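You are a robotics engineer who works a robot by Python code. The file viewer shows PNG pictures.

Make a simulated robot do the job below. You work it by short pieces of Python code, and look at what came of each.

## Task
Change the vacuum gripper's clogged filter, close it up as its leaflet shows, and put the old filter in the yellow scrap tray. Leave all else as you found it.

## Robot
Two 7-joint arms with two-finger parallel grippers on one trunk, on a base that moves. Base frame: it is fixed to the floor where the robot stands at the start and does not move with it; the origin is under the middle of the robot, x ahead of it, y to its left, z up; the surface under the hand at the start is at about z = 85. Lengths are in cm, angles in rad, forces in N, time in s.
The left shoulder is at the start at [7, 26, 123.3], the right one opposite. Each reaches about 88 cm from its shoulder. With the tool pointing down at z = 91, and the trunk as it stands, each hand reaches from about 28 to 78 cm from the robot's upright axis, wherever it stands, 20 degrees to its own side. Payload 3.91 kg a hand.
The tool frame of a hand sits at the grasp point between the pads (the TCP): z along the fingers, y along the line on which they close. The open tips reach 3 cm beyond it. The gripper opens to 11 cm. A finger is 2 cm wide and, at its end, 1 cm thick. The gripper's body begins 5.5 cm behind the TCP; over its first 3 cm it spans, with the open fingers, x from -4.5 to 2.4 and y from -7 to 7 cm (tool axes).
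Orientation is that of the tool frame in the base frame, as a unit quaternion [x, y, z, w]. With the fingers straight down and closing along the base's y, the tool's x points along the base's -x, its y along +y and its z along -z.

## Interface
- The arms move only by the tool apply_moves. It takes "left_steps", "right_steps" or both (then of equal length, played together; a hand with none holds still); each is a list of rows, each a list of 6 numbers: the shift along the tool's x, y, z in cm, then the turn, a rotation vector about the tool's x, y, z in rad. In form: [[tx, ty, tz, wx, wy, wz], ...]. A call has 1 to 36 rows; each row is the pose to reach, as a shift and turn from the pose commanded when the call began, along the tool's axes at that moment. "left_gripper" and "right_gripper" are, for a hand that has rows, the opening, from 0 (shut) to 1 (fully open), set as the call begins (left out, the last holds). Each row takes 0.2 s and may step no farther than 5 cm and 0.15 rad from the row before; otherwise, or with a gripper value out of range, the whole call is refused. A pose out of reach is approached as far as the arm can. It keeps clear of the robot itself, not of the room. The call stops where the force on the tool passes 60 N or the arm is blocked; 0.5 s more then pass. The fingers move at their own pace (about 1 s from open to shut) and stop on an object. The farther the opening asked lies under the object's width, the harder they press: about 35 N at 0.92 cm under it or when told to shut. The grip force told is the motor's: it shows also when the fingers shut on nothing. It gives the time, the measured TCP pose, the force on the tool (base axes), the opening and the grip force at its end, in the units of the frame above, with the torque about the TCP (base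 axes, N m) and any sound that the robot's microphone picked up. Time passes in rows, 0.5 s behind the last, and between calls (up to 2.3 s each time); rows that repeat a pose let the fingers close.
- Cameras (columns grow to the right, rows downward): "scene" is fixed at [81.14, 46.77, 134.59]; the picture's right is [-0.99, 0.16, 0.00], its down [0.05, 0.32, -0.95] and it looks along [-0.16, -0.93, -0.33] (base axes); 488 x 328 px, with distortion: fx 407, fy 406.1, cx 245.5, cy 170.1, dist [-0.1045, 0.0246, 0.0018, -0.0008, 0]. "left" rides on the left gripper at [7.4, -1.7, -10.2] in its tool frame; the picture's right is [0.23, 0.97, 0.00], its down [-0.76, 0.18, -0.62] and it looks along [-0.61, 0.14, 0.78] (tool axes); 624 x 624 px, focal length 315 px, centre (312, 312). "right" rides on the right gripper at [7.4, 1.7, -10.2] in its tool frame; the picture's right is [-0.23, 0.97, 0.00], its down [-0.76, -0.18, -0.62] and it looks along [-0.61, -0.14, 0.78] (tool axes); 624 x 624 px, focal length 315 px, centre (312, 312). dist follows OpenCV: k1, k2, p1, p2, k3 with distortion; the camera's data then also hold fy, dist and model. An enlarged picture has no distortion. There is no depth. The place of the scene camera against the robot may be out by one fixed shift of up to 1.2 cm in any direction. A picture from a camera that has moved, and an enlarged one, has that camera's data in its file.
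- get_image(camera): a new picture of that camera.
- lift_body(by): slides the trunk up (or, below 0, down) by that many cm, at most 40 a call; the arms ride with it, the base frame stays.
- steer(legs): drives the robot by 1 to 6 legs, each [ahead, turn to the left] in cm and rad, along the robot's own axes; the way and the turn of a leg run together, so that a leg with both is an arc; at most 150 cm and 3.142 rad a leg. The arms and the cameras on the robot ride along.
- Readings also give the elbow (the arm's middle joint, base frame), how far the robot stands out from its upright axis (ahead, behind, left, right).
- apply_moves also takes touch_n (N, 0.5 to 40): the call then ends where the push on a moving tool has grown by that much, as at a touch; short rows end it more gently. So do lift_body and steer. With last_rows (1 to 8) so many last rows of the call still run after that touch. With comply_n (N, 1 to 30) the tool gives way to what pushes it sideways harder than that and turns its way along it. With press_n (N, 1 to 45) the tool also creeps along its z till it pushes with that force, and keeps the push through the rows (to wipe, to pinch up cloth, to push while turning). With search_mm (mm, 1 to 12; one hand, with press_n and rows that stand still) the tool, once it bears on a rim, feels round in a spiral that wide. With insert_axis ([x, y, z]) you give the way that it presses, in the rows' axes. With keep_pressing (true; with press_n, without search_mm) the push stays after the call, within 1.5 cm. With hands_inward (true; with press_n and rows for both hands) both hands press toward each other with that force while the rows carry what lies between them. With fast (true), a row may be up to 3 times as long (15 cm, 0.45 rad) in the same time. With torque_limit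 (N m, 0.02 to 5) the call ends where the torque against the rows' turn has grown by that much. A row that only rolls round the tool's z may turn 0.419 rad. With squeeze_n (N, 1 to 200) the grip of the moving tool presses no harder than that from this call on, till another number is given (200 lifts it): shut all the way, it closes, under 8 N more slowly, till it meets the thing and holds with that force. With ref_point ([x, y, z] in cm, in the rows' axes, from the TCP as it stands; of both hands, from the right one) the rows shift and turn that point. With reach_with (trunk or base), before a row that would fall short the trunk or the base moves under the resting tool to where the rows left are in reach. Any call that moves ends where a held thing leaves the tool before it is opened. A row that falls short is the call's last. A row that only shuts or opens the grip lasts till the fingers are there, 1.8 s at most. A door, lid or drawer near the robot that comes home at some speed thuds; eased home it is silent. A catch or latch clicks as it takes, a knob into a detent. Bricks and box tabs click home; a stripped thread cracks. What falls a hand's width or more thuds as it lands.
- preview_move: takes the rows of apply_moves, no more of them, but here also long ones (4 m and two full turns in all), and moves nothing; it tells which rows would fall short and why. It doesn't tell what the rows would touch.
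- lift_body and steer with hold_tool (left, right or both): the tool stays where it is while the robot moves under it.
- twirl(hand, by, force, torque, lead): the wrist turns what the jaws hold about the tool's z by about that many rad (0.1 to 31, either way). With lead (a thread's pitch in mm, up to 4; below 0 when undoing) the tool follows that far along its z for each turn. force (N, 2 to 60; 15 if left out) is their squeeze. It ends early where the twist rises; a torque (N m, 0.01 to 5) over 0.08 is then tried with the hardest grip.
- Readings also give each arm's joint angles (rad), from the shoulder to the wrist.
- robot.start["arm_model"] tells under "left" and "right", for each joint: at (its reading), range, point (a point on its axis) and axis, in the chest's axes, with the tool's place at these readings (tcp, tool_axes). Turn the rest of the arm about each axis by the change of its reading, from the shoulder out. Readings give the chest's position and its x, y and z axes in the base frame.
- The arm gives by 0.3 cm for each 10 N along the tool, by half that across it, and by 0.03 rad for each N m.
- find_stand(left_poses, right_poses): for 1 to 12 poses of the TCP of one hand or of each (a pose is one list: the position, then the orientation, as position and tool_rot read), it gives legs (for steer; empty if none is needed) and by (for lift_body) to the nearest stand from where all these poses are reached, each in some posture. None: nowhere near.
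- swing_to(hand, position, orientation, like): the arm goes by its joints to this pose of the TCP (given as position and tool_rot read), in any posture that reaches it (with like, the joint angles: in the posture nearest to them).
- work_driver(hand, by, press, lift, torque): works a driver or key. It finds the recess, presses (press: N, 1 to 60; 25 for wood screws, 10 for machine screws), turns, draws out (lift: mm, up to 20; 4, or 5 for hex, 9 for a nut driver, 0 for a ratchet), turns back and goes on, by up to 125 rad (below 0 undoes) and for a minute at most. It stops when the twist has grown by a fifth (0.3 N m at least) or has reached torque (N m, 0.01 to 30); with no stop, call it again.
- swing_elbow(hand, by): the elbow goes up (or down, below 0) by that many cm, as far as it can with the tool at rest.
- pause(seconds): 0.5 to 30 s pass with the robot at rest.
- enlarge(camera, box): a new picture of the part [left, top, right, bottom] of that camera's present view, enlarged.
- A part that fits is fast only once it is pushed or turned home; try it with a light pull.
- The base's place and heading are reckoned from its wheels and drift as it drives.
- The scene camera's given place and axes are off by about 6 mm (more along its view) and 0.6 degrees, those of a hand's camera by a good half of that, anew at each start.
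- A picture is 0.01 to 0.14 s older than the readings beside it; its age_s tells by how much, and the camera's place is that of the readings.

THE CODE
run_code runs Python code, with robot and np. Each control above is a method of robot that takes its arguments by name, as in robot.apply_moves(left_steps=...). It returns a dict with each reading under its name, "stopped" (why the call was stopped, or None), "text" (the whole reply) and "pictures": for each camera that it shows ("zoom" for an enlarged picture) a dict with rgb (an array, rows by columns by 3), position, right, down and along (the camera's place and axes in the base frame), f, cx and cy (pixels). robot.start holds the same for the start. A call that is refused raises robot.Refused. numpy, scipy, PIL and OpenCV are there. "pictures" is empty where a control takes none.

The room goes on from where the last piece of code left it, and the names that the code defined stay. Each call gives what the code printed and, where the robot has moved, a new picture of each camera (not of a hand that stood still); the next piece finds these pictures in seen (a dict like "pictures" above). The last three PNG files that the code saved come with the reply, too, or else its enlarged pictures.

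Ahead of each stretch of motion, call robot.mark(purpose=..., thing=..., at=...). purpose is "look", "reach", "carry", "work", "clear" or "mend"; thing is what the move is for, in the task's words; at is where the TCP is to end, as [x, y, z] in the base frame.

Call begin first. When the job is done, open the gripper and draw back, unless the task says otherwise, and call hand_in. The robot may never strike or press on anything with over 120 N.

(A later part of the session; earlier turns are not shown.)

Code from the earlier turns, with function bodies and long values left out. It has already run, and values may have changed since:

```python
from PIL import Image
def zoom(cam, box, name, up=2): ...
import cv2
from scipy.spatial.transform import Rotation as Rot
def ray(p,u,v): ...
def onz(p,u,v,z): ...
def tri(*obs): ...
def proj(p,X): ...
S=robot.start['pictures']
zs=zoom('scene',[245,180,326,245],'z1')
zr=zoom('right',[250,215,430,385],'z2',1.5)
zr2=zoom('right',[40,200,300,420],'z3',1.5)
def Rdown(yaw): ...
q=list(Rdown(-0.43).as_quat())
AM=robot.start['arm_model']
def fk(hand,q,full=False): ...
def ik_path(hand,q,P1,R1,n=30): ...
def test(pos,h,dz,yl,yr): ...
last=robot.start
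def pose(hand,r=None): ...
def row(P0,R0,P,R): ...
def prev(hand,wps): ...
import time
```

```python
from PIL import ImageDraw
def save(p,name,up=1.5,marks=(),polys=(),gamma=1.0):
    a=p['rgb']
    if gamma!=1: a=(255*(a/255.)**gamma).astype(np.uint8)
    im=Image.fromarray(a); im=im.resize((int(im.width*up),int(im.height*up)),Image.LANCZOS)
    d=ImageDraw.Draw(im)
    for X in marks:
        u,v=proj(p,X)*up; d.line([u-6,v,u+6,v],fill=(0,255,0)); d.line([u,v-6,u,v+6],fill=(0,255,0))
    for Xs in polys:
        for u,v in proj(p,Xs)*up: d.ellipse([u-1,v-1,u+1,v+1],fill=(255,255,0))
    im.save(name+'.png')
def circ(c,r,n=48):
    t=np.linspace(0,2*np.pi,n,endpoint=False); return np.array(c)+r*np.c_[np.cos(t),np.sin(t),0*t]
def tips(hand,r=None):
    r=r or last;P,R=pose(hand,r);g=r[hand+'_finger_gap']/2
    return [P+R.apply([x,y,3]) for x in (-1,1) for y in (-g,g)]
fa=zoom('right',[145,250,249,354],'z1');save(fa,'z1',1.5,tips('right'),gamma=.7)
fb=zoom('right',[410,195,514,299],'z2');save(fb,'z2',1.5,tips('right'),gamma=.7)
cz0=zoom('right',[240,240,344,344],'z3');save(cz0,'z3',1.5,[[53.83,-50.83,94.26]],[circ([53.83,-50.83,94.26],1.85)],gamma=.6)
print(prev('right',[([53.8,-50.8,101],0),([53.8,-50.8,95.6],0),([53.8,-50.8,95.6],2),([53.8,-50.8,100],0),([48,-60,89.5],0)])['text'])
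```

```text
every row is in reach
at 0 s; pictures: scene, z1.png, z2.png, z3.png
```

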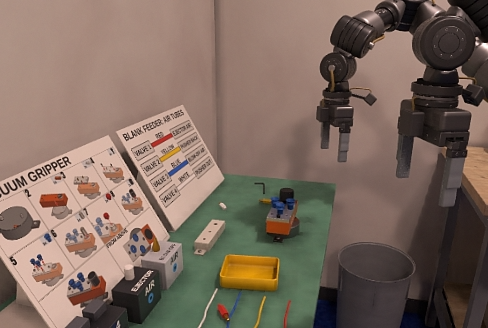

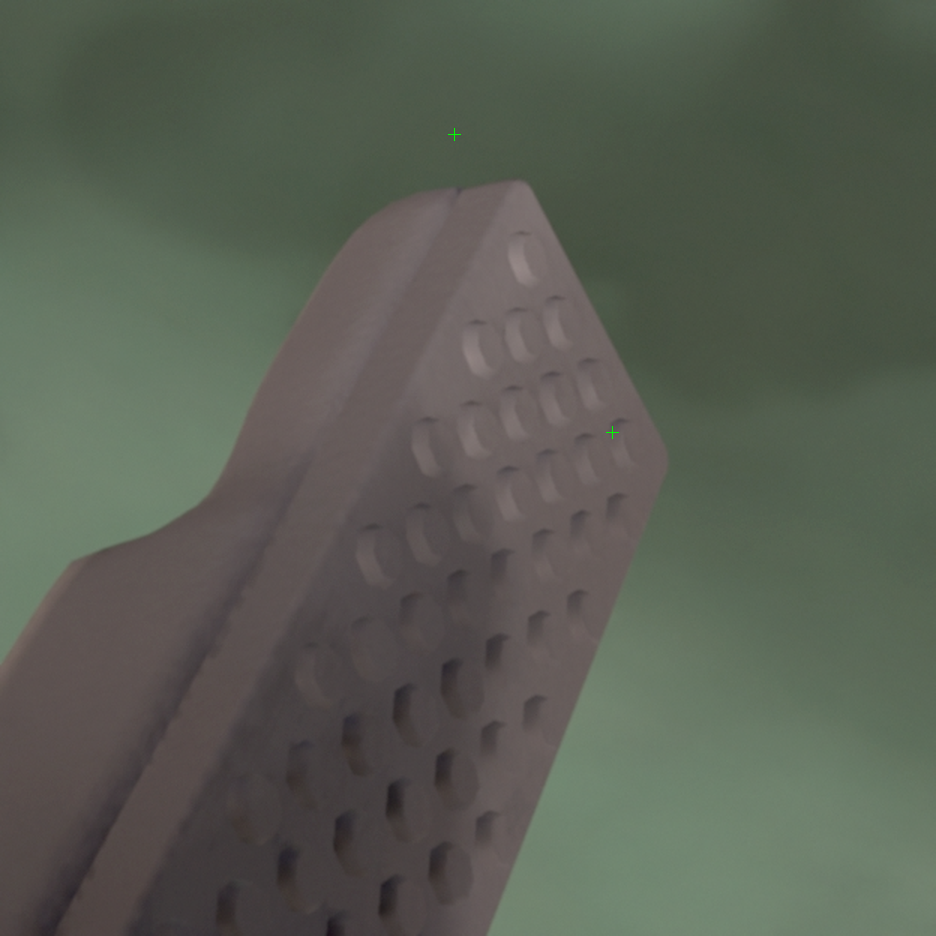

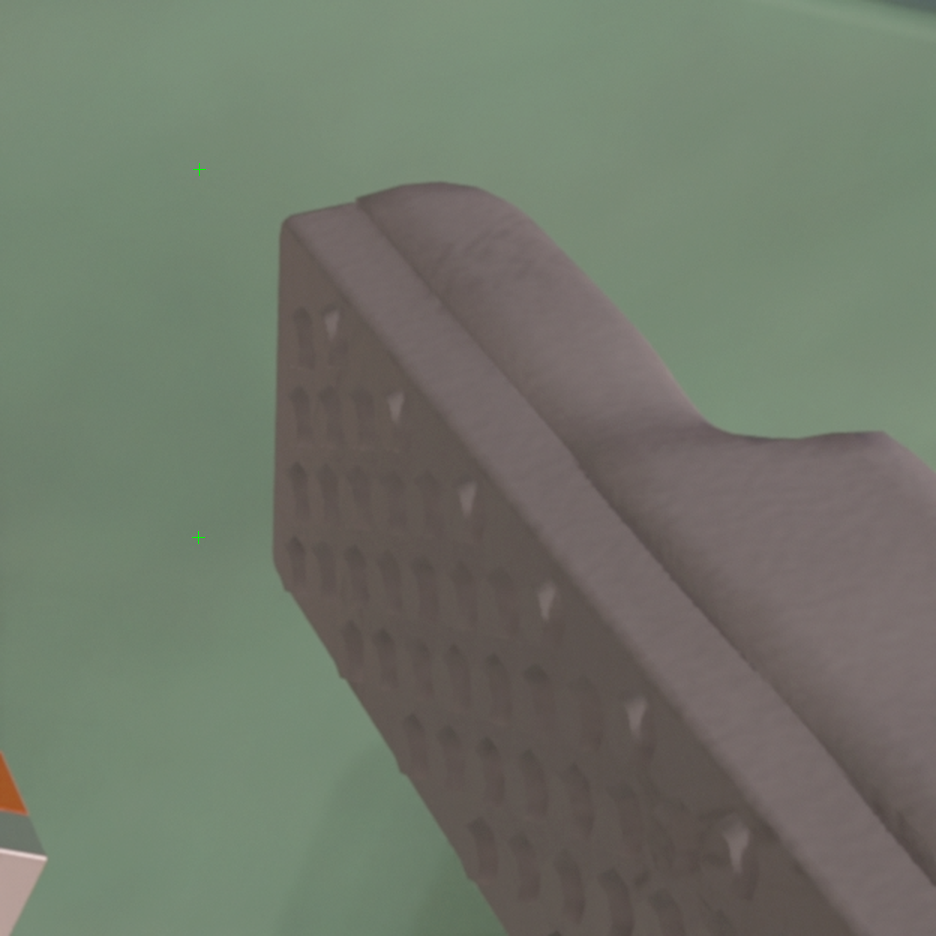

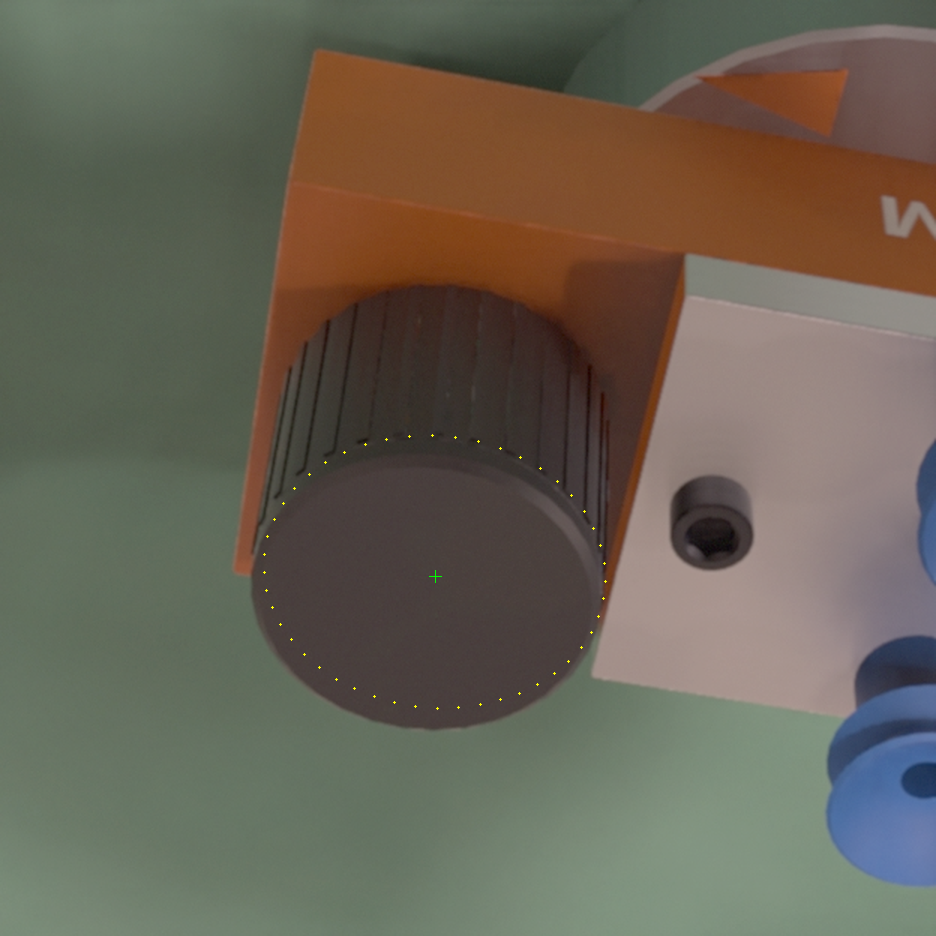

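```python
from scipy.spatial.transform import Slerp
def path_rows(hand,wps,speed=14.,wspeed=0.55,n=None,blend=3.):
    P0,R0=pose(hand)
    Ps=[P0]+[np.array(w[0],float) for w in wps]
    Rs=[R0]+[(w[1] if isinstance(w[1],Rot) else Rdown(w[1])) for w in wps]
    T=[0]
    for i in range(1,len(Ps)):
        T.append(T[-1]+max(np.linalg.norm(Ps[i]-Ps[i-1])/speed,(Rs[i-1].inv()*Rs[i]).magnitude()/wspeed,1e-3))
    T=np.array(T);Ps=np.array(Ps)
    if n is None: n=int(min(36,max(2,np.ceil(T[-1]/0.2)+2)))
    w=np.ones(n)
    if n>=5: w[0]=w[-1]=.35; w[1]=w[-2]=.7
    ts=np.minimum(np.cumsum(w)/w.sum()*T[-1],T[-1])
    sl=Slerp(T,Rot.concatenate(Rs))
    lin=lambda t: np.array([np.interp(t,T,Ps[:,k]) for k in range(3)])
    def pos(t):
        for i in range(1,len(T)-1):
            b=min(blend/speed,(T[i]-T[i-1])*.45,(T[i+1]-T[i])*.45)
            if abs(t-T[i])<b:
                s=(t-T[i]+b)/(2*b); return (1-s)**2*lin(T[i]-b)+2*s*(1-s)*Ps[i]+s*s*lin(T[i]+b)
        return lin(t)
    return [row(P0,R0,pos(t),sl(t)) for t in ts]
def rep(r,hands=('left','right')):
    global last
    last=dict(last); last.update(r)
    print('t',r.get('clock'),'stopped:',r['stopped'],{k:v for k,v in r.items() if k not in robot.start})
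    for h in hands:
        P,R=pose(h); e=(R*Rdown(0).inv()).as_euler('zyx')
        print(h,P,'yaw,tilt',e.round(3),'F',last[h+'_ft_force'],'T',last[h+'_ft_torque'],'gap',last[h+'_finger_gap'],'grip',last[h+'_grasp_force'],'q',last[h+'_joint angles'])
    return r
def go(hand,wps,gap=None,speed=14.,wspeed=.55,n=None,blend=3.,**kw):
    a={hand+'_steps':path_rows(hand,wps,speed,wspeed,n,blend)}
    if gap is not None: a[hand+'_gripper']=gap/11
    return rep(robot.apply_moves(**a,**kw),(hand,))
def shot(hand,X,half=60,name='z1',up=1.5,gamma=.7,**kw):
    full=robot.get_image(camera=hand)['pictures'][hand]
    u,v=proj(full,X); W=full['rgb'].shape[1];H=full['rgb'].shape[0]
    hv=half*H/W
    u=np.clip(u,half,W-half);v=np.clip(v,hv,H-hv)
    p=robot.enlarge(camera=hand,box=[int(u-half),int(v-hv),int(u+half),int(v+hv)])['pictures']['zoom']
    if hand!='scene': tag(p,hand)
    save(p,name,up,gamma=gamma,**kw); return p
def tag(p,hand,r=None):
    r=r or last
    p['P'],p['R']=pose(hand,r);p['gap']=r[hand+'_finger_gap'];p['hand']=hand;return p
for p in (fa,fb,cz0,zr,zr2): tag(p,'right')
robot.mark(purpose='reach',thing='filter cap',at=[53.75,-51.35,95.7])
go('right',[([52.5,-50.7,103],0),([53.75,-51.35,99.0],0)],gap=5.6)
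a1=shot('right',[53.9,-50.9,95],90,'z1',marks=tips('right'))
a2=shot('right',[56,-45,92],150,'z2')
```

```text
t 2.1 stopped: None {"right joints allow a turn about the tool's z of": [0.873, -5.411]}
right [ 53.85 -51.61  99.04] yaw,tilt [0.    0.    0.002] F [-0.7, -0.1, 0.5] T [0.0, -0.01, -0.03] gap 5.53 grip 0.0 q [-0.977, 2.361, 0.424, 1.48, -0.901, 0.468, 2.192]
at 2 s; pictures: scene, right, z1.png, z2.png
```

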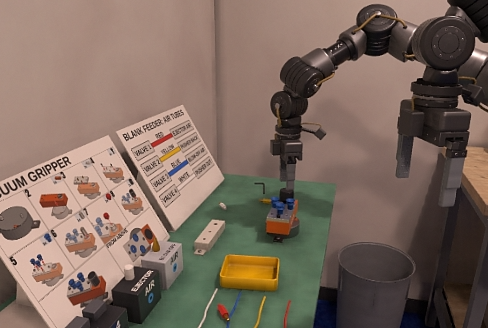

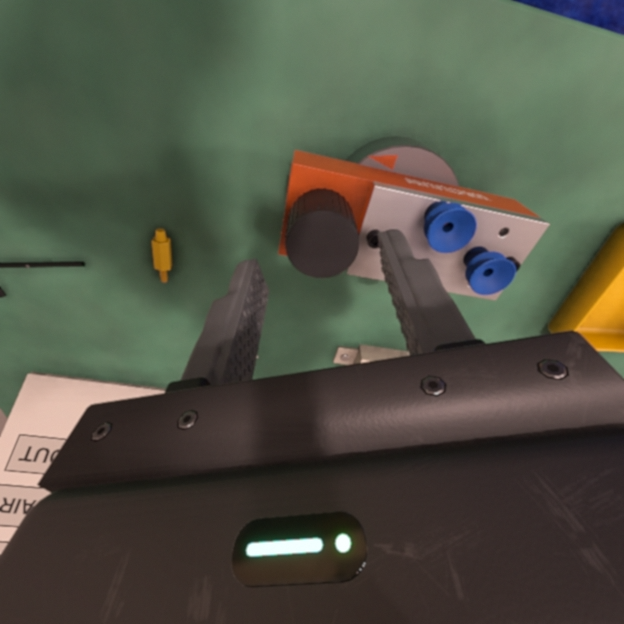

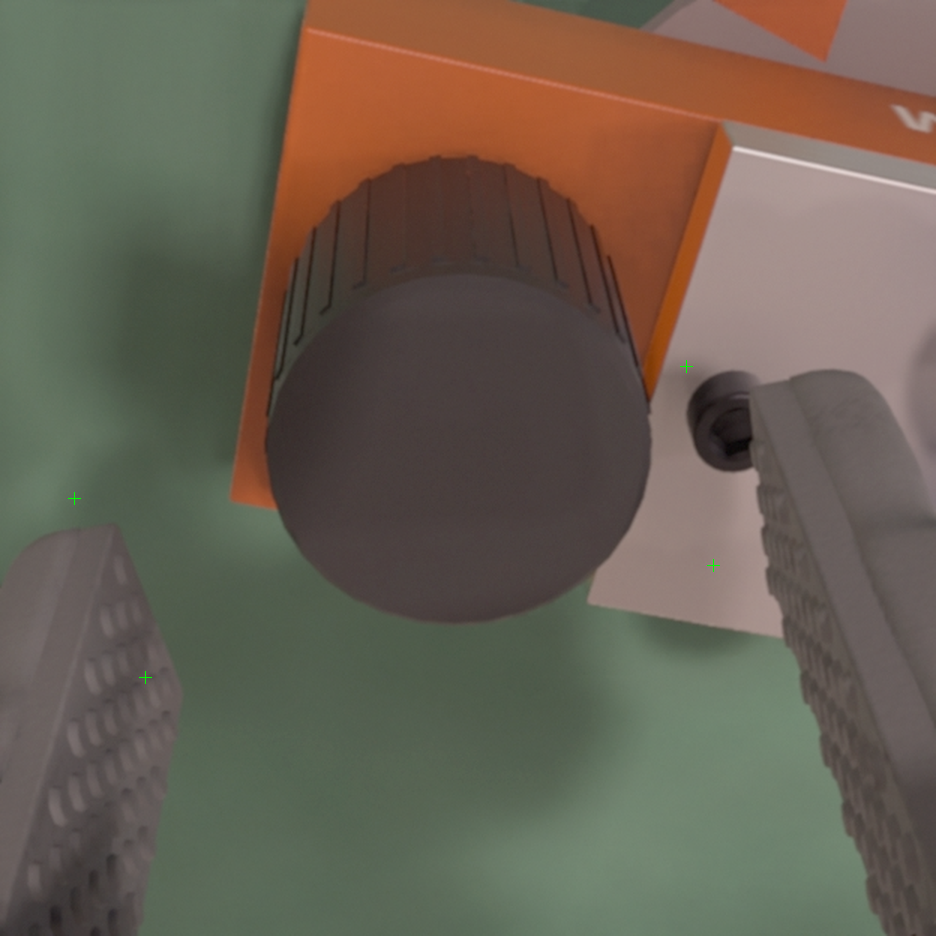

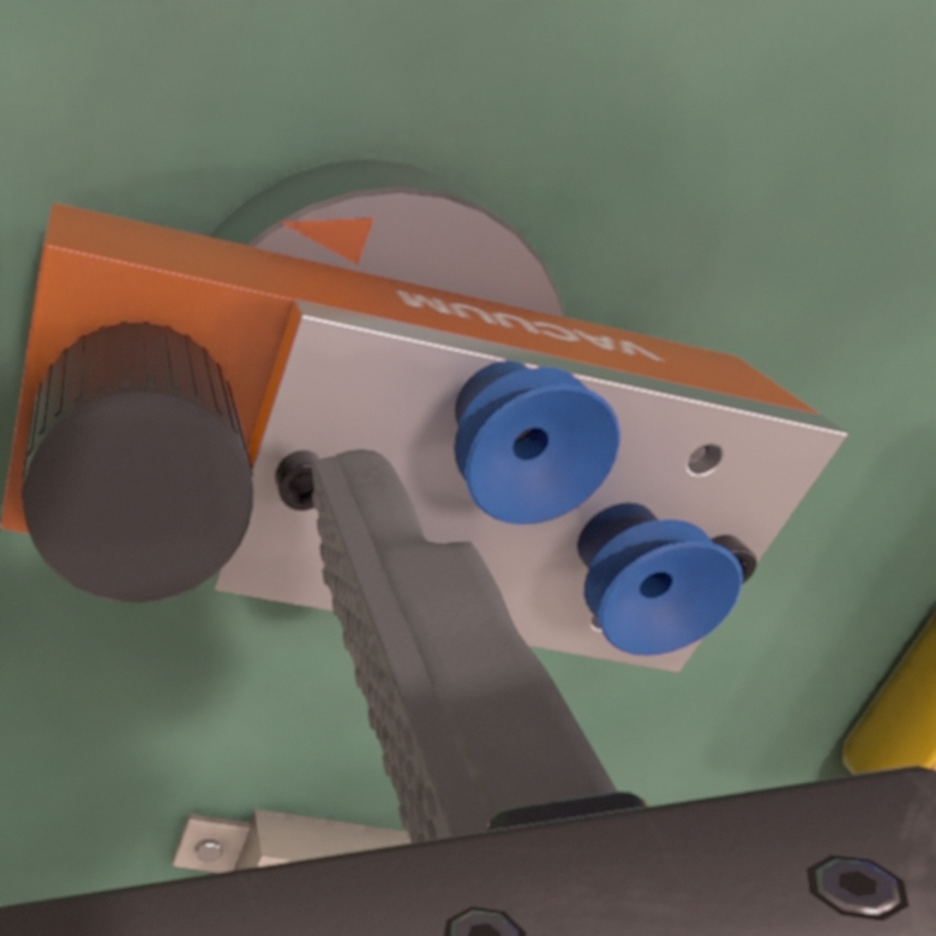

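```python
from scipy.optimize import least_squares
def nominal(p):
    Rc=np.c_[p['right'],p['down'],p['along']]
    return p['R'].inv().apply(p['position']-p['P']), p['R'].inv()*Rot.from_matrix(Rc)
for p in (zr,a1): t,R=nominal(p); print(t.round(3),R.as_rotvec().round(4))
def corr(p,c):
    q=dict(p); dR=p['R']*Rot.from_rotvec(c[3:6])*p['R'].inv()
    q['position']=p['position']+p['R'].apply(c[:3])
    for k in ('right','down','along'): q[k]=dR.apply(p[k])
    return q
U=1.5
OBS={'right':[
 (zr,'bb1',130,184),(zr,'bt1',115,259),(zr,'bt2',84,485),(zr,'p1',344,324),(zr,'p2',290,547),(zr,'p3',859,417),(zr,'p4',759,621),(zr,'bb3',811,311),(zr,'h1',733,438),(zr,'t1',439,197),(zr,'t2',429,235),(zr,'sc',345,790),(zr,'wb',399,742),
 (cz0,'bb1',316,49),(cz0,'bt1',290,181),(cz0,'bt2',234,572),(cz0,'p1',686,295),(cz0,'p2',592,678),(cz0,'t1',849,69),(cz0,'t2',831,137),
 (a1,'bt1',304,28),(a1,'bt2',230,499),(a1,'p1',733,148),(a1,'p2',587,603),(a1,'t2',826,62),
 (a2,'bb1',54,204),(a2,'bt1',46,244),(a2,'p1',303,317),(a2,'p2',216,589),(a2,'p3',847,434),(a2,'p4',679,671),(a2,'bb3',737,356),(a2,'h1',704,459),(a2,'t1',373,217),(a2,'t2',359,264),(a2,'sc',209,850),(a2,'wb',256,810)]}
# finger corners: picture, sx, sy, u, v
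FO={'right':[(fa,1,-1,526,178),(fa,-1,-1,672,458),(fb,1,1,281,218),(fb,-1,1,273,568),(a1,1,-1,116,523),(a1,-1,-1,183,690),(a1,1,1,749,386)]}
CO={'right':[(a1,'cap',u,v) for u,v in [(268,450),(651,445),(458,623),(460,272),(320,565),(600,563)]]+[(cz0,'cap',u,v) for u,v in [(252,590),(605,592),(430,729),(428,452)]]}
CAL={};PT={};CI={}
def bundle(hand,init={},verbose=True):
    obs=OBS[hand];fo=FO[hand];co=CO.get(hand,[])
    names=sorted({o[1] for o in obs}); cn=sorted({o[1] for o in co})
    x0=[0]*6+[1,3,0]
    for nme in names:
        o=[o for o in obs if o[1]==nme][0]; x0+=list(onz(o[0],o[2]/U,o[3]/U,90))
    for nme in cn:
        oo=[o for o in co if o[1]==nme]; x0+=list(np.mean([onz(o[0],o[2]/U,o[3]/U,init.get(nme,93.5)) for o in oo],0))+[1.2]
    x0=np.array(x0,float)
    def res(x):
        c=x[:6];cache={}
        def C(p):
            if id(p) not in cache: cache[id(p)]=corr(p,c)
            return cache[id(p)]
        r=list(c[:3]/.3)+list(c[3:]/.006)+[(x[6]-1)/.05,(x[7]-3)/.08,x[8]/.05]
        for p,nme,u,v in obs:
            i=9+3*names.index(nme); r+=list((proj(C(p),x[i:i+3])-[u/U,v/U])/p['f']/.0012)
        for p,sx,sy,u,v in fo:
            X=p['P']+p['R'].apply([sx*x[6],sy*(p['gap']/2+x[8]),x[7]]); r+=list((proj(C(p),X)-[u/U,v/U])/p['f']/.002)
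        for p,nme,u,v in co:
            i=9+3*len(names)+4*cn.index(nme); r.append((np.linalg.norm(onz(C(p),u/U,v/U,x[i+2])-x[i:i+3])-x[i+3])/.025)
        return np.r_[r,(x[9:]-x0[9:])/30]
    s=least_squares(res,x0);x=s.x
    CAL[hand]=x[:6];PT[hand]={n:x[9+3*i:12+3*i] for i,n in enumerate(names)};k=9+3*len(names)
    CI[hand]={n:x[k+4*i:k+4*i+4] for i,n in enumerate(cn)}
    print('cal',x[:9].round(4),'rms',np.sqrt(np.mean(s.fun**2)).round(2),'max',np.abs(s.fun).max().round(1))
    if verbose: print({n:v.round(2).tolist() for n,v in PT[hand].items()})
    print({n:v.round(2).tolist() for n,v in CI[hand].items()})
    return s
s=bundle('right')
print(last['robot x, y, heading'],last['chest position'],last['chest axes'])
print(robot.get_image(camera='right').keys())
```

```text
[  7.13   1.66 -10.15] [-0.4767 -0.6025  1.7239]
[  7.21    1.761 -10.256] [-0.4775 -0.6031  1.723 ]
cal [ 4.1170e-01 -2.6520e-01  8.1000e-03  4.6000e-03 -7.4000e-03  1.2000e-03
  9.7480e-01  2.9996e+00  8.4900e-02] rms 0.51 max 2.9
{'bb1': [50.38, -52.22, 87.77], 'bb3': [56.57, -38.62, 87.98], 'bt1': [50.34, -52.21, 90.98], 'bt2': [55.46, -54.58, 90.92], 'h1': [56.55, -41.06, 91.97], 'p1': [52.28, -48.1, 91.84], 'p2': [57.33, -50.45, 91.94], 'p3': [56.62, -38.57, 91.98], 'p4': [61.69, -40.88, 91.98], 'sc': [71.85, -52.48, 85.65], 't1': [52.06, -46.04, 87.81], 't2': [52.87, -46.41, 87.9], 'wb': [71.03, -50.64, 84.89]}
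{'cap': [53.8, -51.37, 94.43, 1.91]}
[0.34, 0.11, 0.001] [0.05, -0.04, 123.31] [[1.0, 0.0, -0.0001], [0.0, 1.0, 0.0002], [0.0001, -0.0002, 1.0]]
dict_keys(['stopped', 'text', 'taken', 'pictures'])
at 2 s; pictures: none, as the robot has not moved
```

```python
def fkw(hand,r):
    P,R=fk(hand,r[hand+'_joint angles']);A=np.array(r['chest axes']).T
    return A@P+np.array(r['chest position']),Rot.from_matrix(A@R)
for r,p in ((robot.start,zr),(last,a1)):
    print(r['right_position'],fkw('right',r)[0].round(2),p['position'],r['right_tool_rot'])
print(seen['right']['position'],last['pictures'].keys(),[last['pictures'][k]['position'] for k in last['pictures']])
g=robot.get_image(camera='right');print(g['text'],g['pictures']['right']['position'])
print(last['text'])
print(robot.start['left_position'],last['left_position'],fkw('left',last)[0].round(2))
```

```text
[43.41, -45.99, 108.7] [ 43.53 -46.05 108.77] [ 36.28 -44.33 118.85] [0.0, 1.0, 0.0, 0.0]
[53.85, -51.61, 99.04] [ 53.82 -51.55  99.12] [ 46.64 -49.87 109.3 ] [0.0, 1.0, 0.001, 0.0]
[ 46.64 -49.87 109.3 ] dict_keys([]) []
taken [ 46.64 -49.87 109.3 ]
clock: 2.1
left_position: [45.53, -4.07, 115.53]
left_tool_rot: [0.0, 1.0, -0.001, 0.0]
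left_ft_force: [-0.3, -0.6, -0.5]
left_ft_torque: [0.02, 0.0, 0.01]
left_finger_gap: 11.01
left_grasp_force: 0.0
left_joint angles: [2.456, -0.178, -2.189, 1.676, -0.667, 0.787, -2.765]
left_elbow: [31.73, 16.73, 150.75]
right_position: [53.85, -51.61, 99.04]
right_tool_rot: [0.0, 1.0, 0.001, 0.0]
right_ft_force: [-0.7, -0.1, 0.5]
right_ft_torque: [0.0, -0.01, -0.03]
right_finger_gap: 5.53
right_grasp_force: 0.0
right_joint angles: [-0.977, 2.361, 0.424, 1.48, -0.901, 0.468, 2.192]
right_elbow: [31.65, -51.5, 136.33]
right joints allow a turn about the tool's z of: [0.873, -5.411]
trunk travel left (down, up): [-74.3, 19.7]
robot x, y, heading: [0.34, 0.11, 0.001]
stands out: [59.2, 28.4, 32.6, 59.6]
chest position: [0.05, -0.04, 123.31]
chest axes: [[1.0, 0.0, -0.0001], [0.0, 1.0, 0.0002], [0.0001, -0.0002, 1.0]]
[45.51, -4.04, 115.54] [45.53, -4.07, 115.53] [ 45.57  -4.05 115.47]
at 2 s; pictures: none, as the robot has not moved
```

```python
tl=tag(dict(S['left']),'left',robot.start)
NOM={'right':(np.array([7.17,1.71,-10.2]),Rot.from_rotvec([-0.4771,-0.6028,1.72345])),'left':nominal(tl)}
print(NOM['left'][0])
def campose(p,hand):
    R=Rot.from_matrix(np.c_[p['right'],p['down'],p['along']])*NOM[hand][1].inv()
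    return p['position']-R.apply(NOM[hand][0]),R
def tag(p,hand,r=None):
    p['P'],p['R']=campose(p,hand);p.setdefault('gap',(r or last)[hand+'_finger_gap']);p['hand']=hand;return p
for p in (fa,fb,cz0,zr,zr2,a1,a2): tag(p,'right')
s=bundle('right');print(a1['P'])
```

```text
[  7.38        -1.80023642 -10.11641976]
cal [ 3.4820e-01 -2.8000e-01  1.1970e-01  4.8000e-03 -7.8000e-03  1.6000e-03
  9.6610e-01  2.9914e+00  6.4000e-02] rms 0.39 max 1.3
{'bb1': [50.44, -52.24, 87.69], 'bb3': [56.64, -38.65, 87.89], 'bt1': [50.41, -52.23, 90.89], 'bt2': [55.51, -54.6, 90.86], 'h1': [56.61, -41.09, 91.88], 'p1': [52.34, -48.13, 91.75], 'p2': [57.37, -50.47, 91.87], 'p3': [56.68, -38.6, 91.88], 'p4': [61.75, -40.91, 91.88], 'sc': [71.87, -52.51, 85.61], 't1': [52.13, -46.07, 87.73], 't2': [52.94, -46.44, 87.81], 'wb': [71.06, -50.67, 84.83]}
{'cap': [53.85, -51.39, 94.36, 1.91]}
[ 53.81500487 -51.5578646   99.09983245]
at 2 s; pictures: none, as the robot has not moved
```

```python
def pose(hand,r=None):
    if r is not None: return np.array(r[hand+'_position'],float),Rot.from_quat(r[hand+'_tool_rot'])
    key='_est_'+hand
    if last.get(key) is None or last[key][0]!=last['clock']:
        Pc,Rc=campose(robot.get_image(camera=hand)['pictures'][hand],hand)
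        Pr,Rr=pose(hand,last)
        last[key]=(last['clock'],(Pc+Pr)/2,Rot.concatenate([Rc,Rr]).mean(),Pc)
    return last[key][1].copy(),last[key][2]
def rep(r,hands=('left','right')):
    global last
    last=dict(last); last.update(r)
    print('t',r.get('clock'),'stopped:',r['stopped'],{k:v for k,v in r.items() if k not in robot.start})
    for h in hands:
        P,R=pose(h); e=(R*Rdown(0).inv()).as_euler('zyx')
        print(h,'read',last[h+'_position'],'cam',last['_est_'+h][3].round(2),'fk',fkw(h,last)[0].round(2),'yaw,tilt',e.round(3),'F',last[h+'_ft_force'],'T',last[h+'_ft_torque'],'gap',last[h+'_finger_gap'],'grip',last[h+'_grasp_force'],'q',last[h+'_joint angles'])
    return r
def grip(hand,gap=0,rows=1,**kw):
    return rep(robot.apply_moves(**{hand+'_steps':[[0]*6]*rows,hand+'_gripper':gap/11},**kw),(hand,))
go('right',[([53.86,-51.41,95.7],0)],speed=6)
b1=shot('right',[53.9,-51,93.5],100,'z1')
save(corr(b1,CAL['right']),'z1',marks=tips('right'),polys=[circ(CI['right']['cap'][:3],1.91)],gamma=.7)
grip('right',0,squeeze_n=30)
b2=shot('right',[55,-47,92],170,'z2')
```

```text
t 3.5 stopped: None {"right joints allow a turn about the tool's z of": [0.873, -5.411]}
right read [53.77, -51.3, 95.79] cam [ 53.76 -51.41  95.68] fk [ 53.84 -51.32  95.66] yaw,tilt [-0.     0.002  0.002] F [0.1, -0.5, 0.6] T [-0.02, 0.0, -0.07] gap 5.53 grip 0.0 q [-1.058, 2.358, 0.438, 1.47, -0.848, 0.426, 2.208]
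t 4.7 stopped: None {'left_mean force': [0.21, 0.0, 0.1], 'right_mean force': [-0.13, -0.1, 0.66], "right joints allow a turn about the tool's z of": [0.873, -5.411]}
right read [53.81, -51.26, 95.79] cam [ 53.79 -51.37  95.67] fk [ 53.87 -51.28  95.68] yaw,tilt [-0.002  0.002  0.002] F [-0.1, -0.1, 0.2] T [0.03, 0.0, -0.02] gap 3.71 grip 27.5 q [-1.059, 2.36, 0.438, 1.468, -0.848, 0.428, 2.21]
at 5 s; pictures: scene, right, z1.png, z2.png
```

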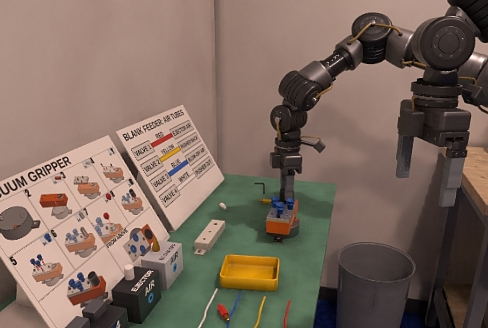

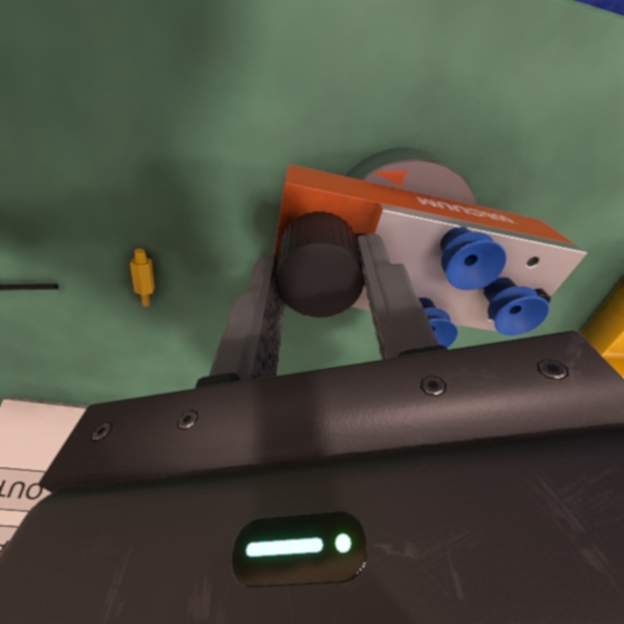

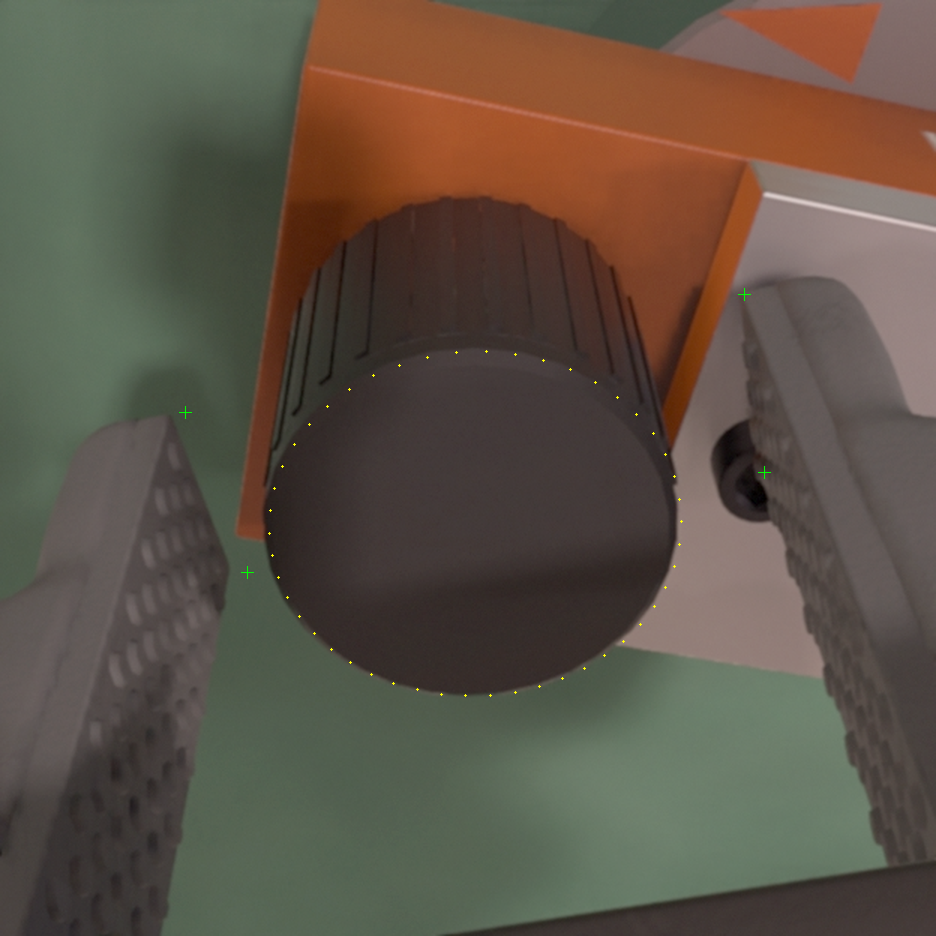

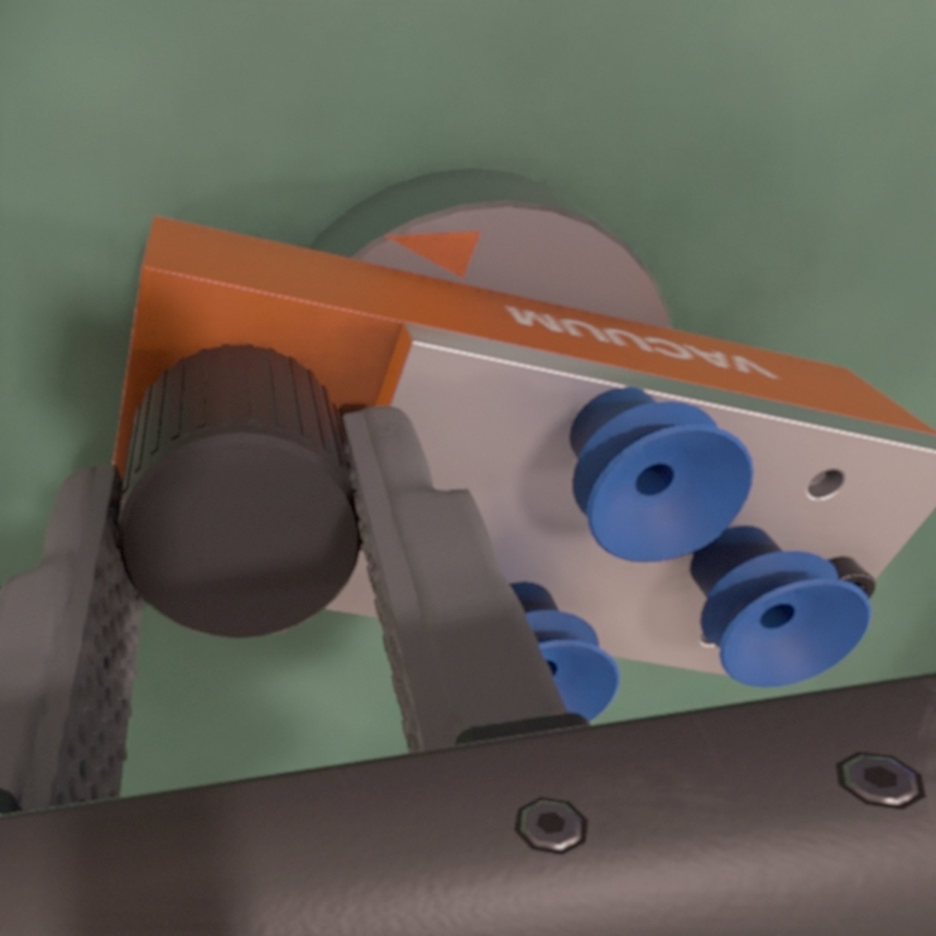

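```python
CAPPOSE=pose('right')[0]
robot.mark(purpose='work',thing='filter cap',at=[53.8,-51.35,95.9])
n=8
r=rep(robot.apply_moves(right_steps=[[0,0,-0.15*(i+1)/n,0,0,-1.5*(i+1)/n] for i in range(n)],torque_limit=0.8),('right',))
c1=shot('right',[53.9,-51,93.0],110,'z1')
cs=shot('scene',[54,-51,93],41,'z2',up=2)
```

```text
t 6.7 stopped: None {"right joints allow a turn about the tool's z of": [2.269, -3.84]}
right read [53.77, -51.25, 95.82] cam [ 53.95 -51.63  95.74] fk [ 53.85 -51.36  95.72] yaw,tilt [ 1.497  0.003 -0.003] F [-1.7, -1.0, -4.3] T [-0.06, 0.03, -0.01] gap 3.69 grip 25.8 q [-0.993, 2.47, 0.187, 1.51, -0.595, 0.49, 0.846]
at 7 s; pictures: scene, right, z1.png, z2.png
```

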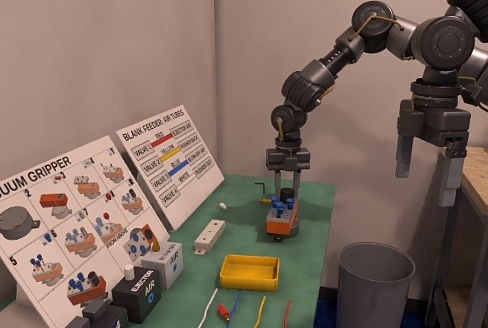

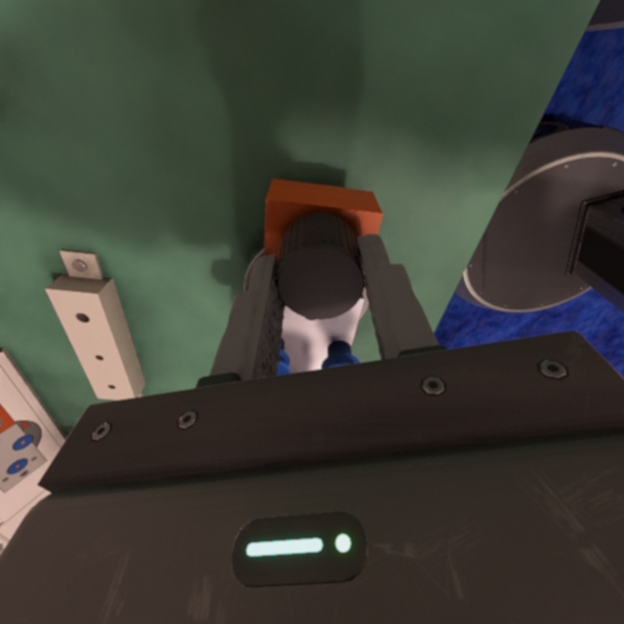

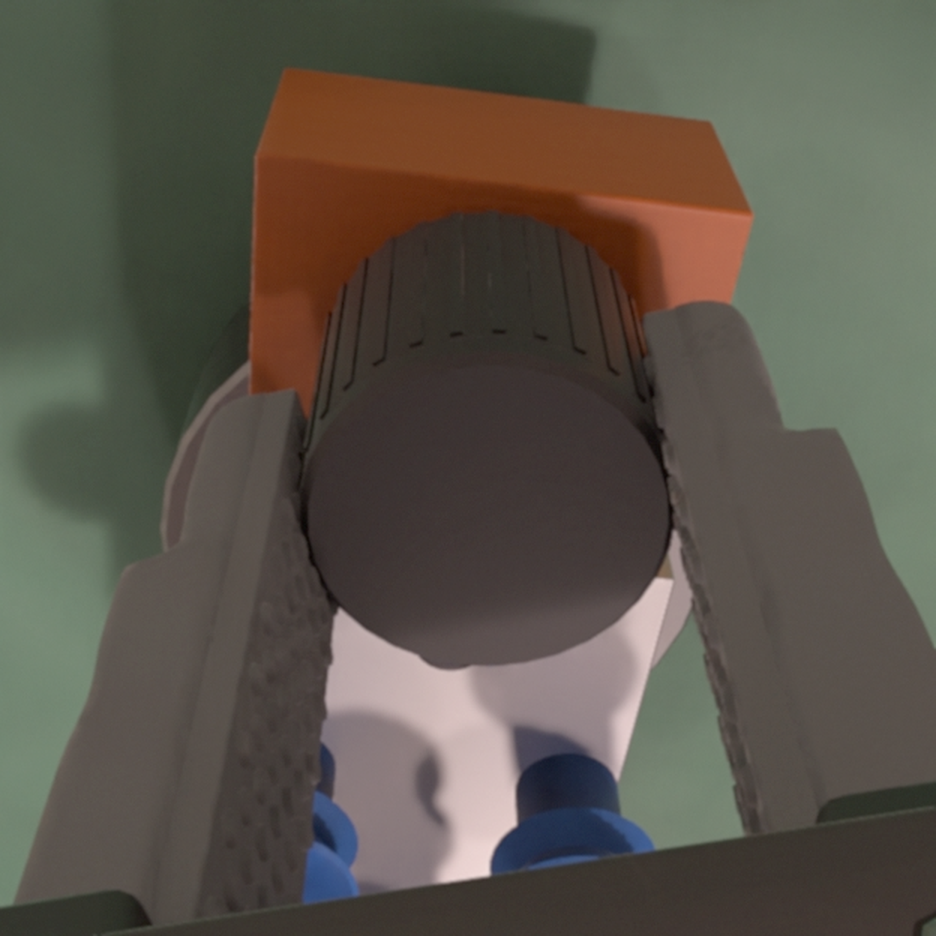

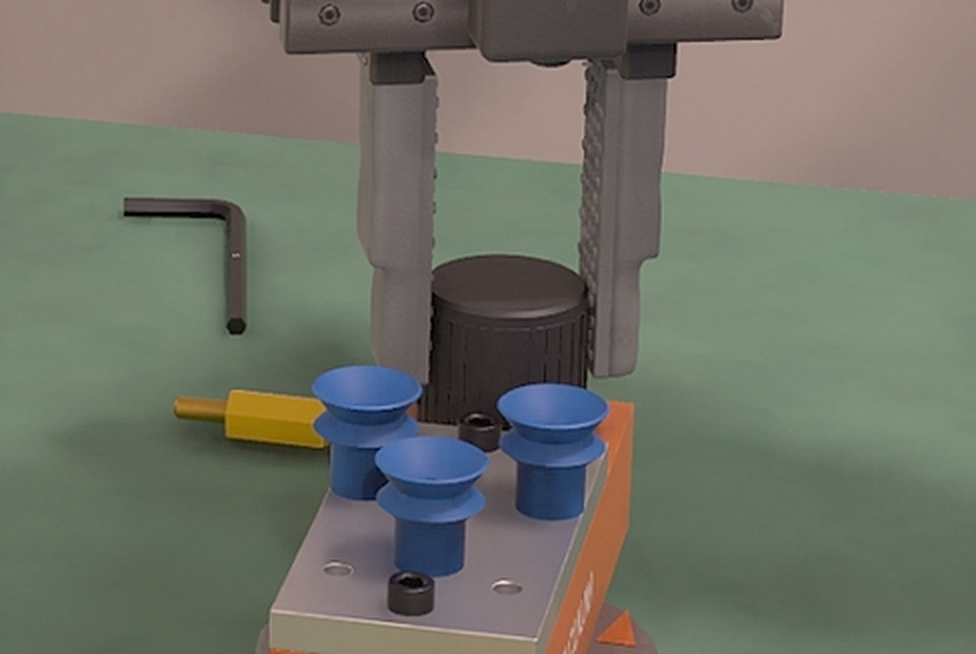

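```python
NOM['right']=(np.array([7.4,1.7,-10.2]),NOM['right'][1]); NOM['left']=(np.array([7.4,-1.7,-10.2]),NOM['left'][1])
def pose(hand,r=None):
    if r is not None: return np.array(r[hand+'_position'],float),Rot.from_quat(r[hand+'_tool_rot'])
    key='_est_'+hand
    if last.get(key) is None or last[key][0]!=last['clock']:
        Pc,Rc=campose(robot.get_image(camera=hand)['pictures'][hand],hand)
        last[key]=(last['clock'],Pc,Rc,Pc)
    return last[key][1].copy(),last[key][2]
last['_est_right']=None
for p in (fa,fb,cz0,zr,zr2,a1,a2,b1,b2,c1): tag(p,'right')
print([p['P'].round(2) for p in (zr,a1,b1,b2,c1)])
def warp_to(p,q):
    s=q['f']/p['f'];M=np.array([[s,0,q['cx']-.5-s*(p['cx']-.5)],[0,s,q['cy']-.5-s*(p['cy']-.5)]])
    return cv2.warpAffine(p['rgb'],M,q['rgb'].shape[1::-1],flags=cv2.INTER_CUBIC)
def shift(A,B,box):
    x0,y0,x1,y1=box;a=cv2.cvtColor(A,cv2.COLOR_RGB2GRAY).astype(np.float32);b=cv2.cvtColor(B,cv2.COLOR_RGB2GRAY).astype(np.float32)
    M=np.array([[1,0,x0],[0,1,y0]],np.float32)
    cc,M=cv2.findTransformECC(a[y0:y1,x0:x1],b,M,cv2.MOTION_TRANSLATION,(3,100,1e-5),None,3)
    return (M[:,2]-[x0,y0]).round(2),round(cc,3)
W=warp_to(zs,cs)
print('px/cm',cs['f']/108,'cap',shift(W,cs['rgb'],(228,120,282,160)),'cup',shift(W,cs['rgb'],(185,215,250,290)))
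OBS['right']+=[(b1,'bt1',307,66),(b1,'bt2',235,533),(b1,'p1',764,193),(b1,'t1',881,3),(b1,'t2',852,83),(b2,'bb1',156,216),(b2,'bt1',143,264),(b2,'p1',412,342),(b2,'h1',826,484),(b2,'t1',480,231),(b2,'t2',463,278),(c1,'bb2',285,68),(c1,'bt2',255,154),(c1,'bb1',711,121),(c1,'bt1',753,213),(c1,'p1',672,579)]
FO['right']+=[(b1,1,-1,168,415),(b1,-1,-1,231,570),(b1,1,1,741,291),(c1,1,-1,296,389),(c1,1,1,643,314)]
CO['right']+=[(b1,'cap',u,v) for u,v in [(264,525),(677,520),(468,695),(474,348)]]
s=bundle('right')
```

```text
[array([ 43.67, -46.03, 108.65]), array([ 54.05, -51.55,  99.1 ]), array([ 53.99, -51.4 ,  95.68]), array([ 54.02, -51.36,  95.67]), array([ 53.96, -51.4 ,  95.74])]
px/cm 22.267592592592592 cap (array([-0.84, -0.84]), 0.914) cup (array([0.64, 0.46]), 0.969)
cal [ 1.7000e-01 -2.5820e-01 -7.8000e-02  6.2000e-03 -3.3000e-03 -9.0000e-04
  9.8500e-01  2.9932e+00  1.1610e-01] rms 0.84 max 4.0
{'bb1': [50.5, -52.22, 87.76], 'bb2': [55.2, -55.1, 90.04], 'bb3': [56.72, -38.6, 87.95], 'bt1': [50.49, -52.22, 90.97], 'bt2': [55.64, -54.59, 90.97], 'h1': [56.64, -41.07, 92.07], 'p1': [52.4, -48.1, 91.92], 'p2': [57.58, -50.45, 91.83], 'p3': [56.78, -38.55, 91.96], 'p4': [61.85, -40.85, 91.95], 'sc': [72.06, -52.47, 85.57], 't1': [52.18, -46.04, 87.82], 't2': [53.03, -46.41, 87.82], 'wb': [71.25, -50.62, 84.78]}
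{'cap': [54.04, -51.39, 94.36, 1.93]}
at 7 s; pictures: none, as the robot has not moved
```

```python
robot.mark(purpose='work',thing='filter cap',at=[53.8,-51.35,96.0])
n=11
r=rep(robot.apply_moves(right_steps=[[0,0,-0.12*(i+1)/n,0,0,-3.14*(i+1)/n] for i in range(n)],torque_limit=0.6),('right',))
c2=shot('right',[54.5,-49,92.0],150,'z1')
cs2=shot('scene',[54,-51,93],41,'z2',up=2)
try: print('cap',shift(W,cs2['rgb'],(228,120,282,150)),'cup',shift(W,cs2['rgb'],(185,215,250,290)))
except Exception as e: print(e)
```

```text
t 9.3 stopped: None {"right joints allow a turn about the tool's z of": [5.411, -0.698]}
right read [53.84, -51.43, 95.83] cam [ 53.97 -51.49  95.92] fk [ 53.82 -51.38  95.85] yaw,tilt [-1.643  0.002 -0.005] F [-2.9, -3.1, -1.0] T [0.04, 0.09, -0.01] gap 3.69 grip 25.9 q [-0.993, 2.466, 0.195, 1.508, -0.604, 0.49, -2.304]
cap (array([-1.88, -3.23]), 0.991) cup (array([0.6 , 0.56]), 0.967)
at 9 s; pictures: scene, right, z1.png, z2.png
```

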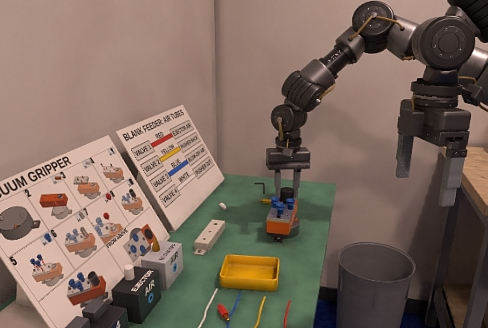

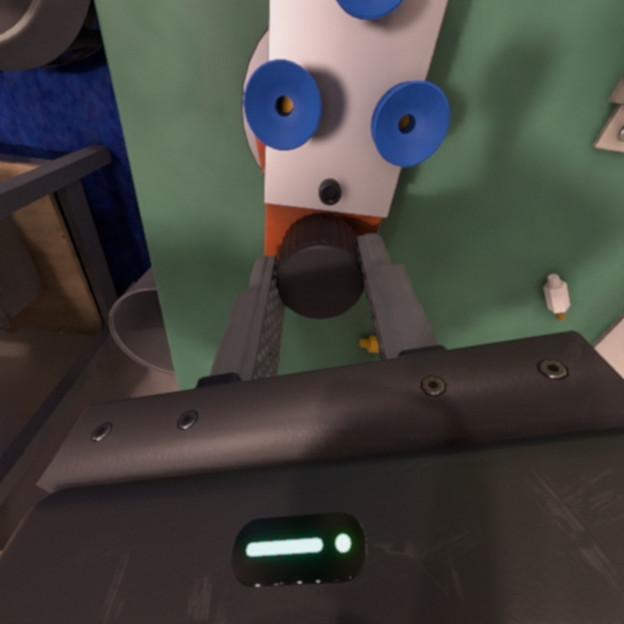

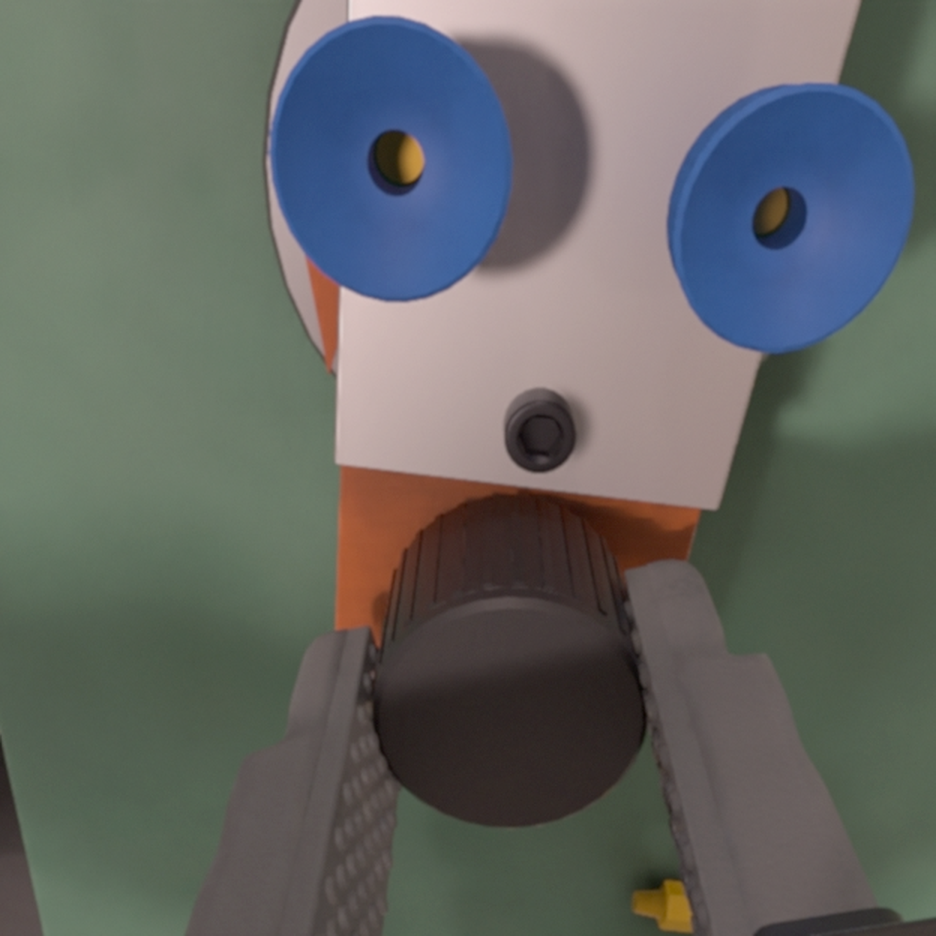

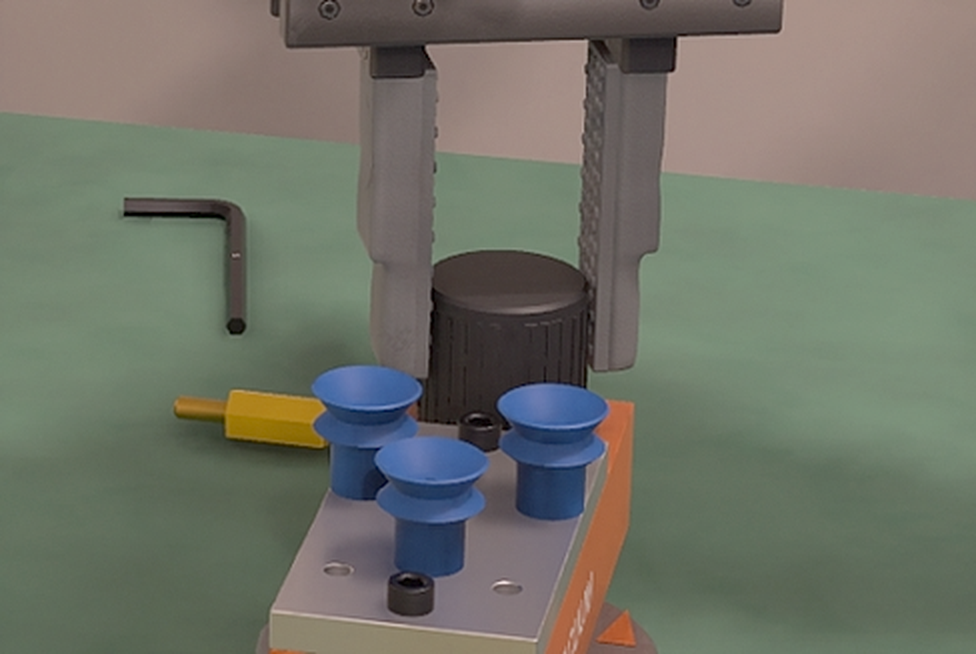

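```python
robot.mark(purpose='work',thing='filter cap',at=[53.8,-51.35,96.5])
r=robot.twirl(hand='right',by=-16,force=20,lead=-2.5)
print(r['text']);rep(r,('right',))
c3=shot('right',[54,-51.4,92.5],120,'z1')
cs3=shot('scene',[54,-51,93],41,'z2',up=2)
```

```text
clock: 53.1
left_position: [45.59, -4.07, 115.56]
left_tool_rot: [0.0, 1.0, -0.001, 0.0]
left_ft_force: [-0.6, 0.0, -0.8]
left_ft_torque: [0.0, -0.01, -0.04]
left_finger_gap: 11.01
left_grasp_force: 0.1
left_joint angles: [2.456, -0.178, -2.189, 1.676, -0.667, 0.785, -2.765]
left_elbow: [31.73, 16.73, 150.75]
right_position: [53.77, -51.39, 96.95]
right_tool_rot: [0.62, 0.784, 0.004, -0.005]
right_ft_force: [-0.6, 0.0, -1.1]
right_ft_torque: [-0.02, -0.05, 0.01]
right_finger_gap: 3.7
right_grasp_force: 20.6
right_joint angles: [-0.953, 2.519, 0.079, 1.52, -0.476, 0.545, -2.548]
right_elbow: [33.88, -47.86, 138.76]
trunk travel left (down, up): [-74.4, 19.6]
robot x, y, heading: [0.34, 0.11, 0.001]
stands out: [59.9, 28.4, 32.6, 57.0]
chest position: [0.12, -0.14, 123.31]
chest axes: [[1.0, 0.0, -0.0002], [0.0, 1.0, 0.0002], [0.0002, -0.0002, 1.0]]
fingers rolled: -16.005
strokes: 6
stopped: it has come off its thread and is still held
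t 53.1 stopped: it has come off its thread and is still held {'fingers rolled': -16.005, 'strokes': 6}
right read [53.77, -51.39, 96.95] cam [ 53.99 -51.4   96.98] fk [ 53.96 -51.42  96.94] yaw,tilt [-1.338  0.004  0.011] F [-0.6, 0.0, -1.1] T [-0.02, -0.05, 0.01] gap 3.7 grip 20.6 q [-0.953, 2.519, 0.079, 1.52, -0.476, 0.545, -2.548]
at 53 s; pictures: scene, right, z1.png, z2.png
```

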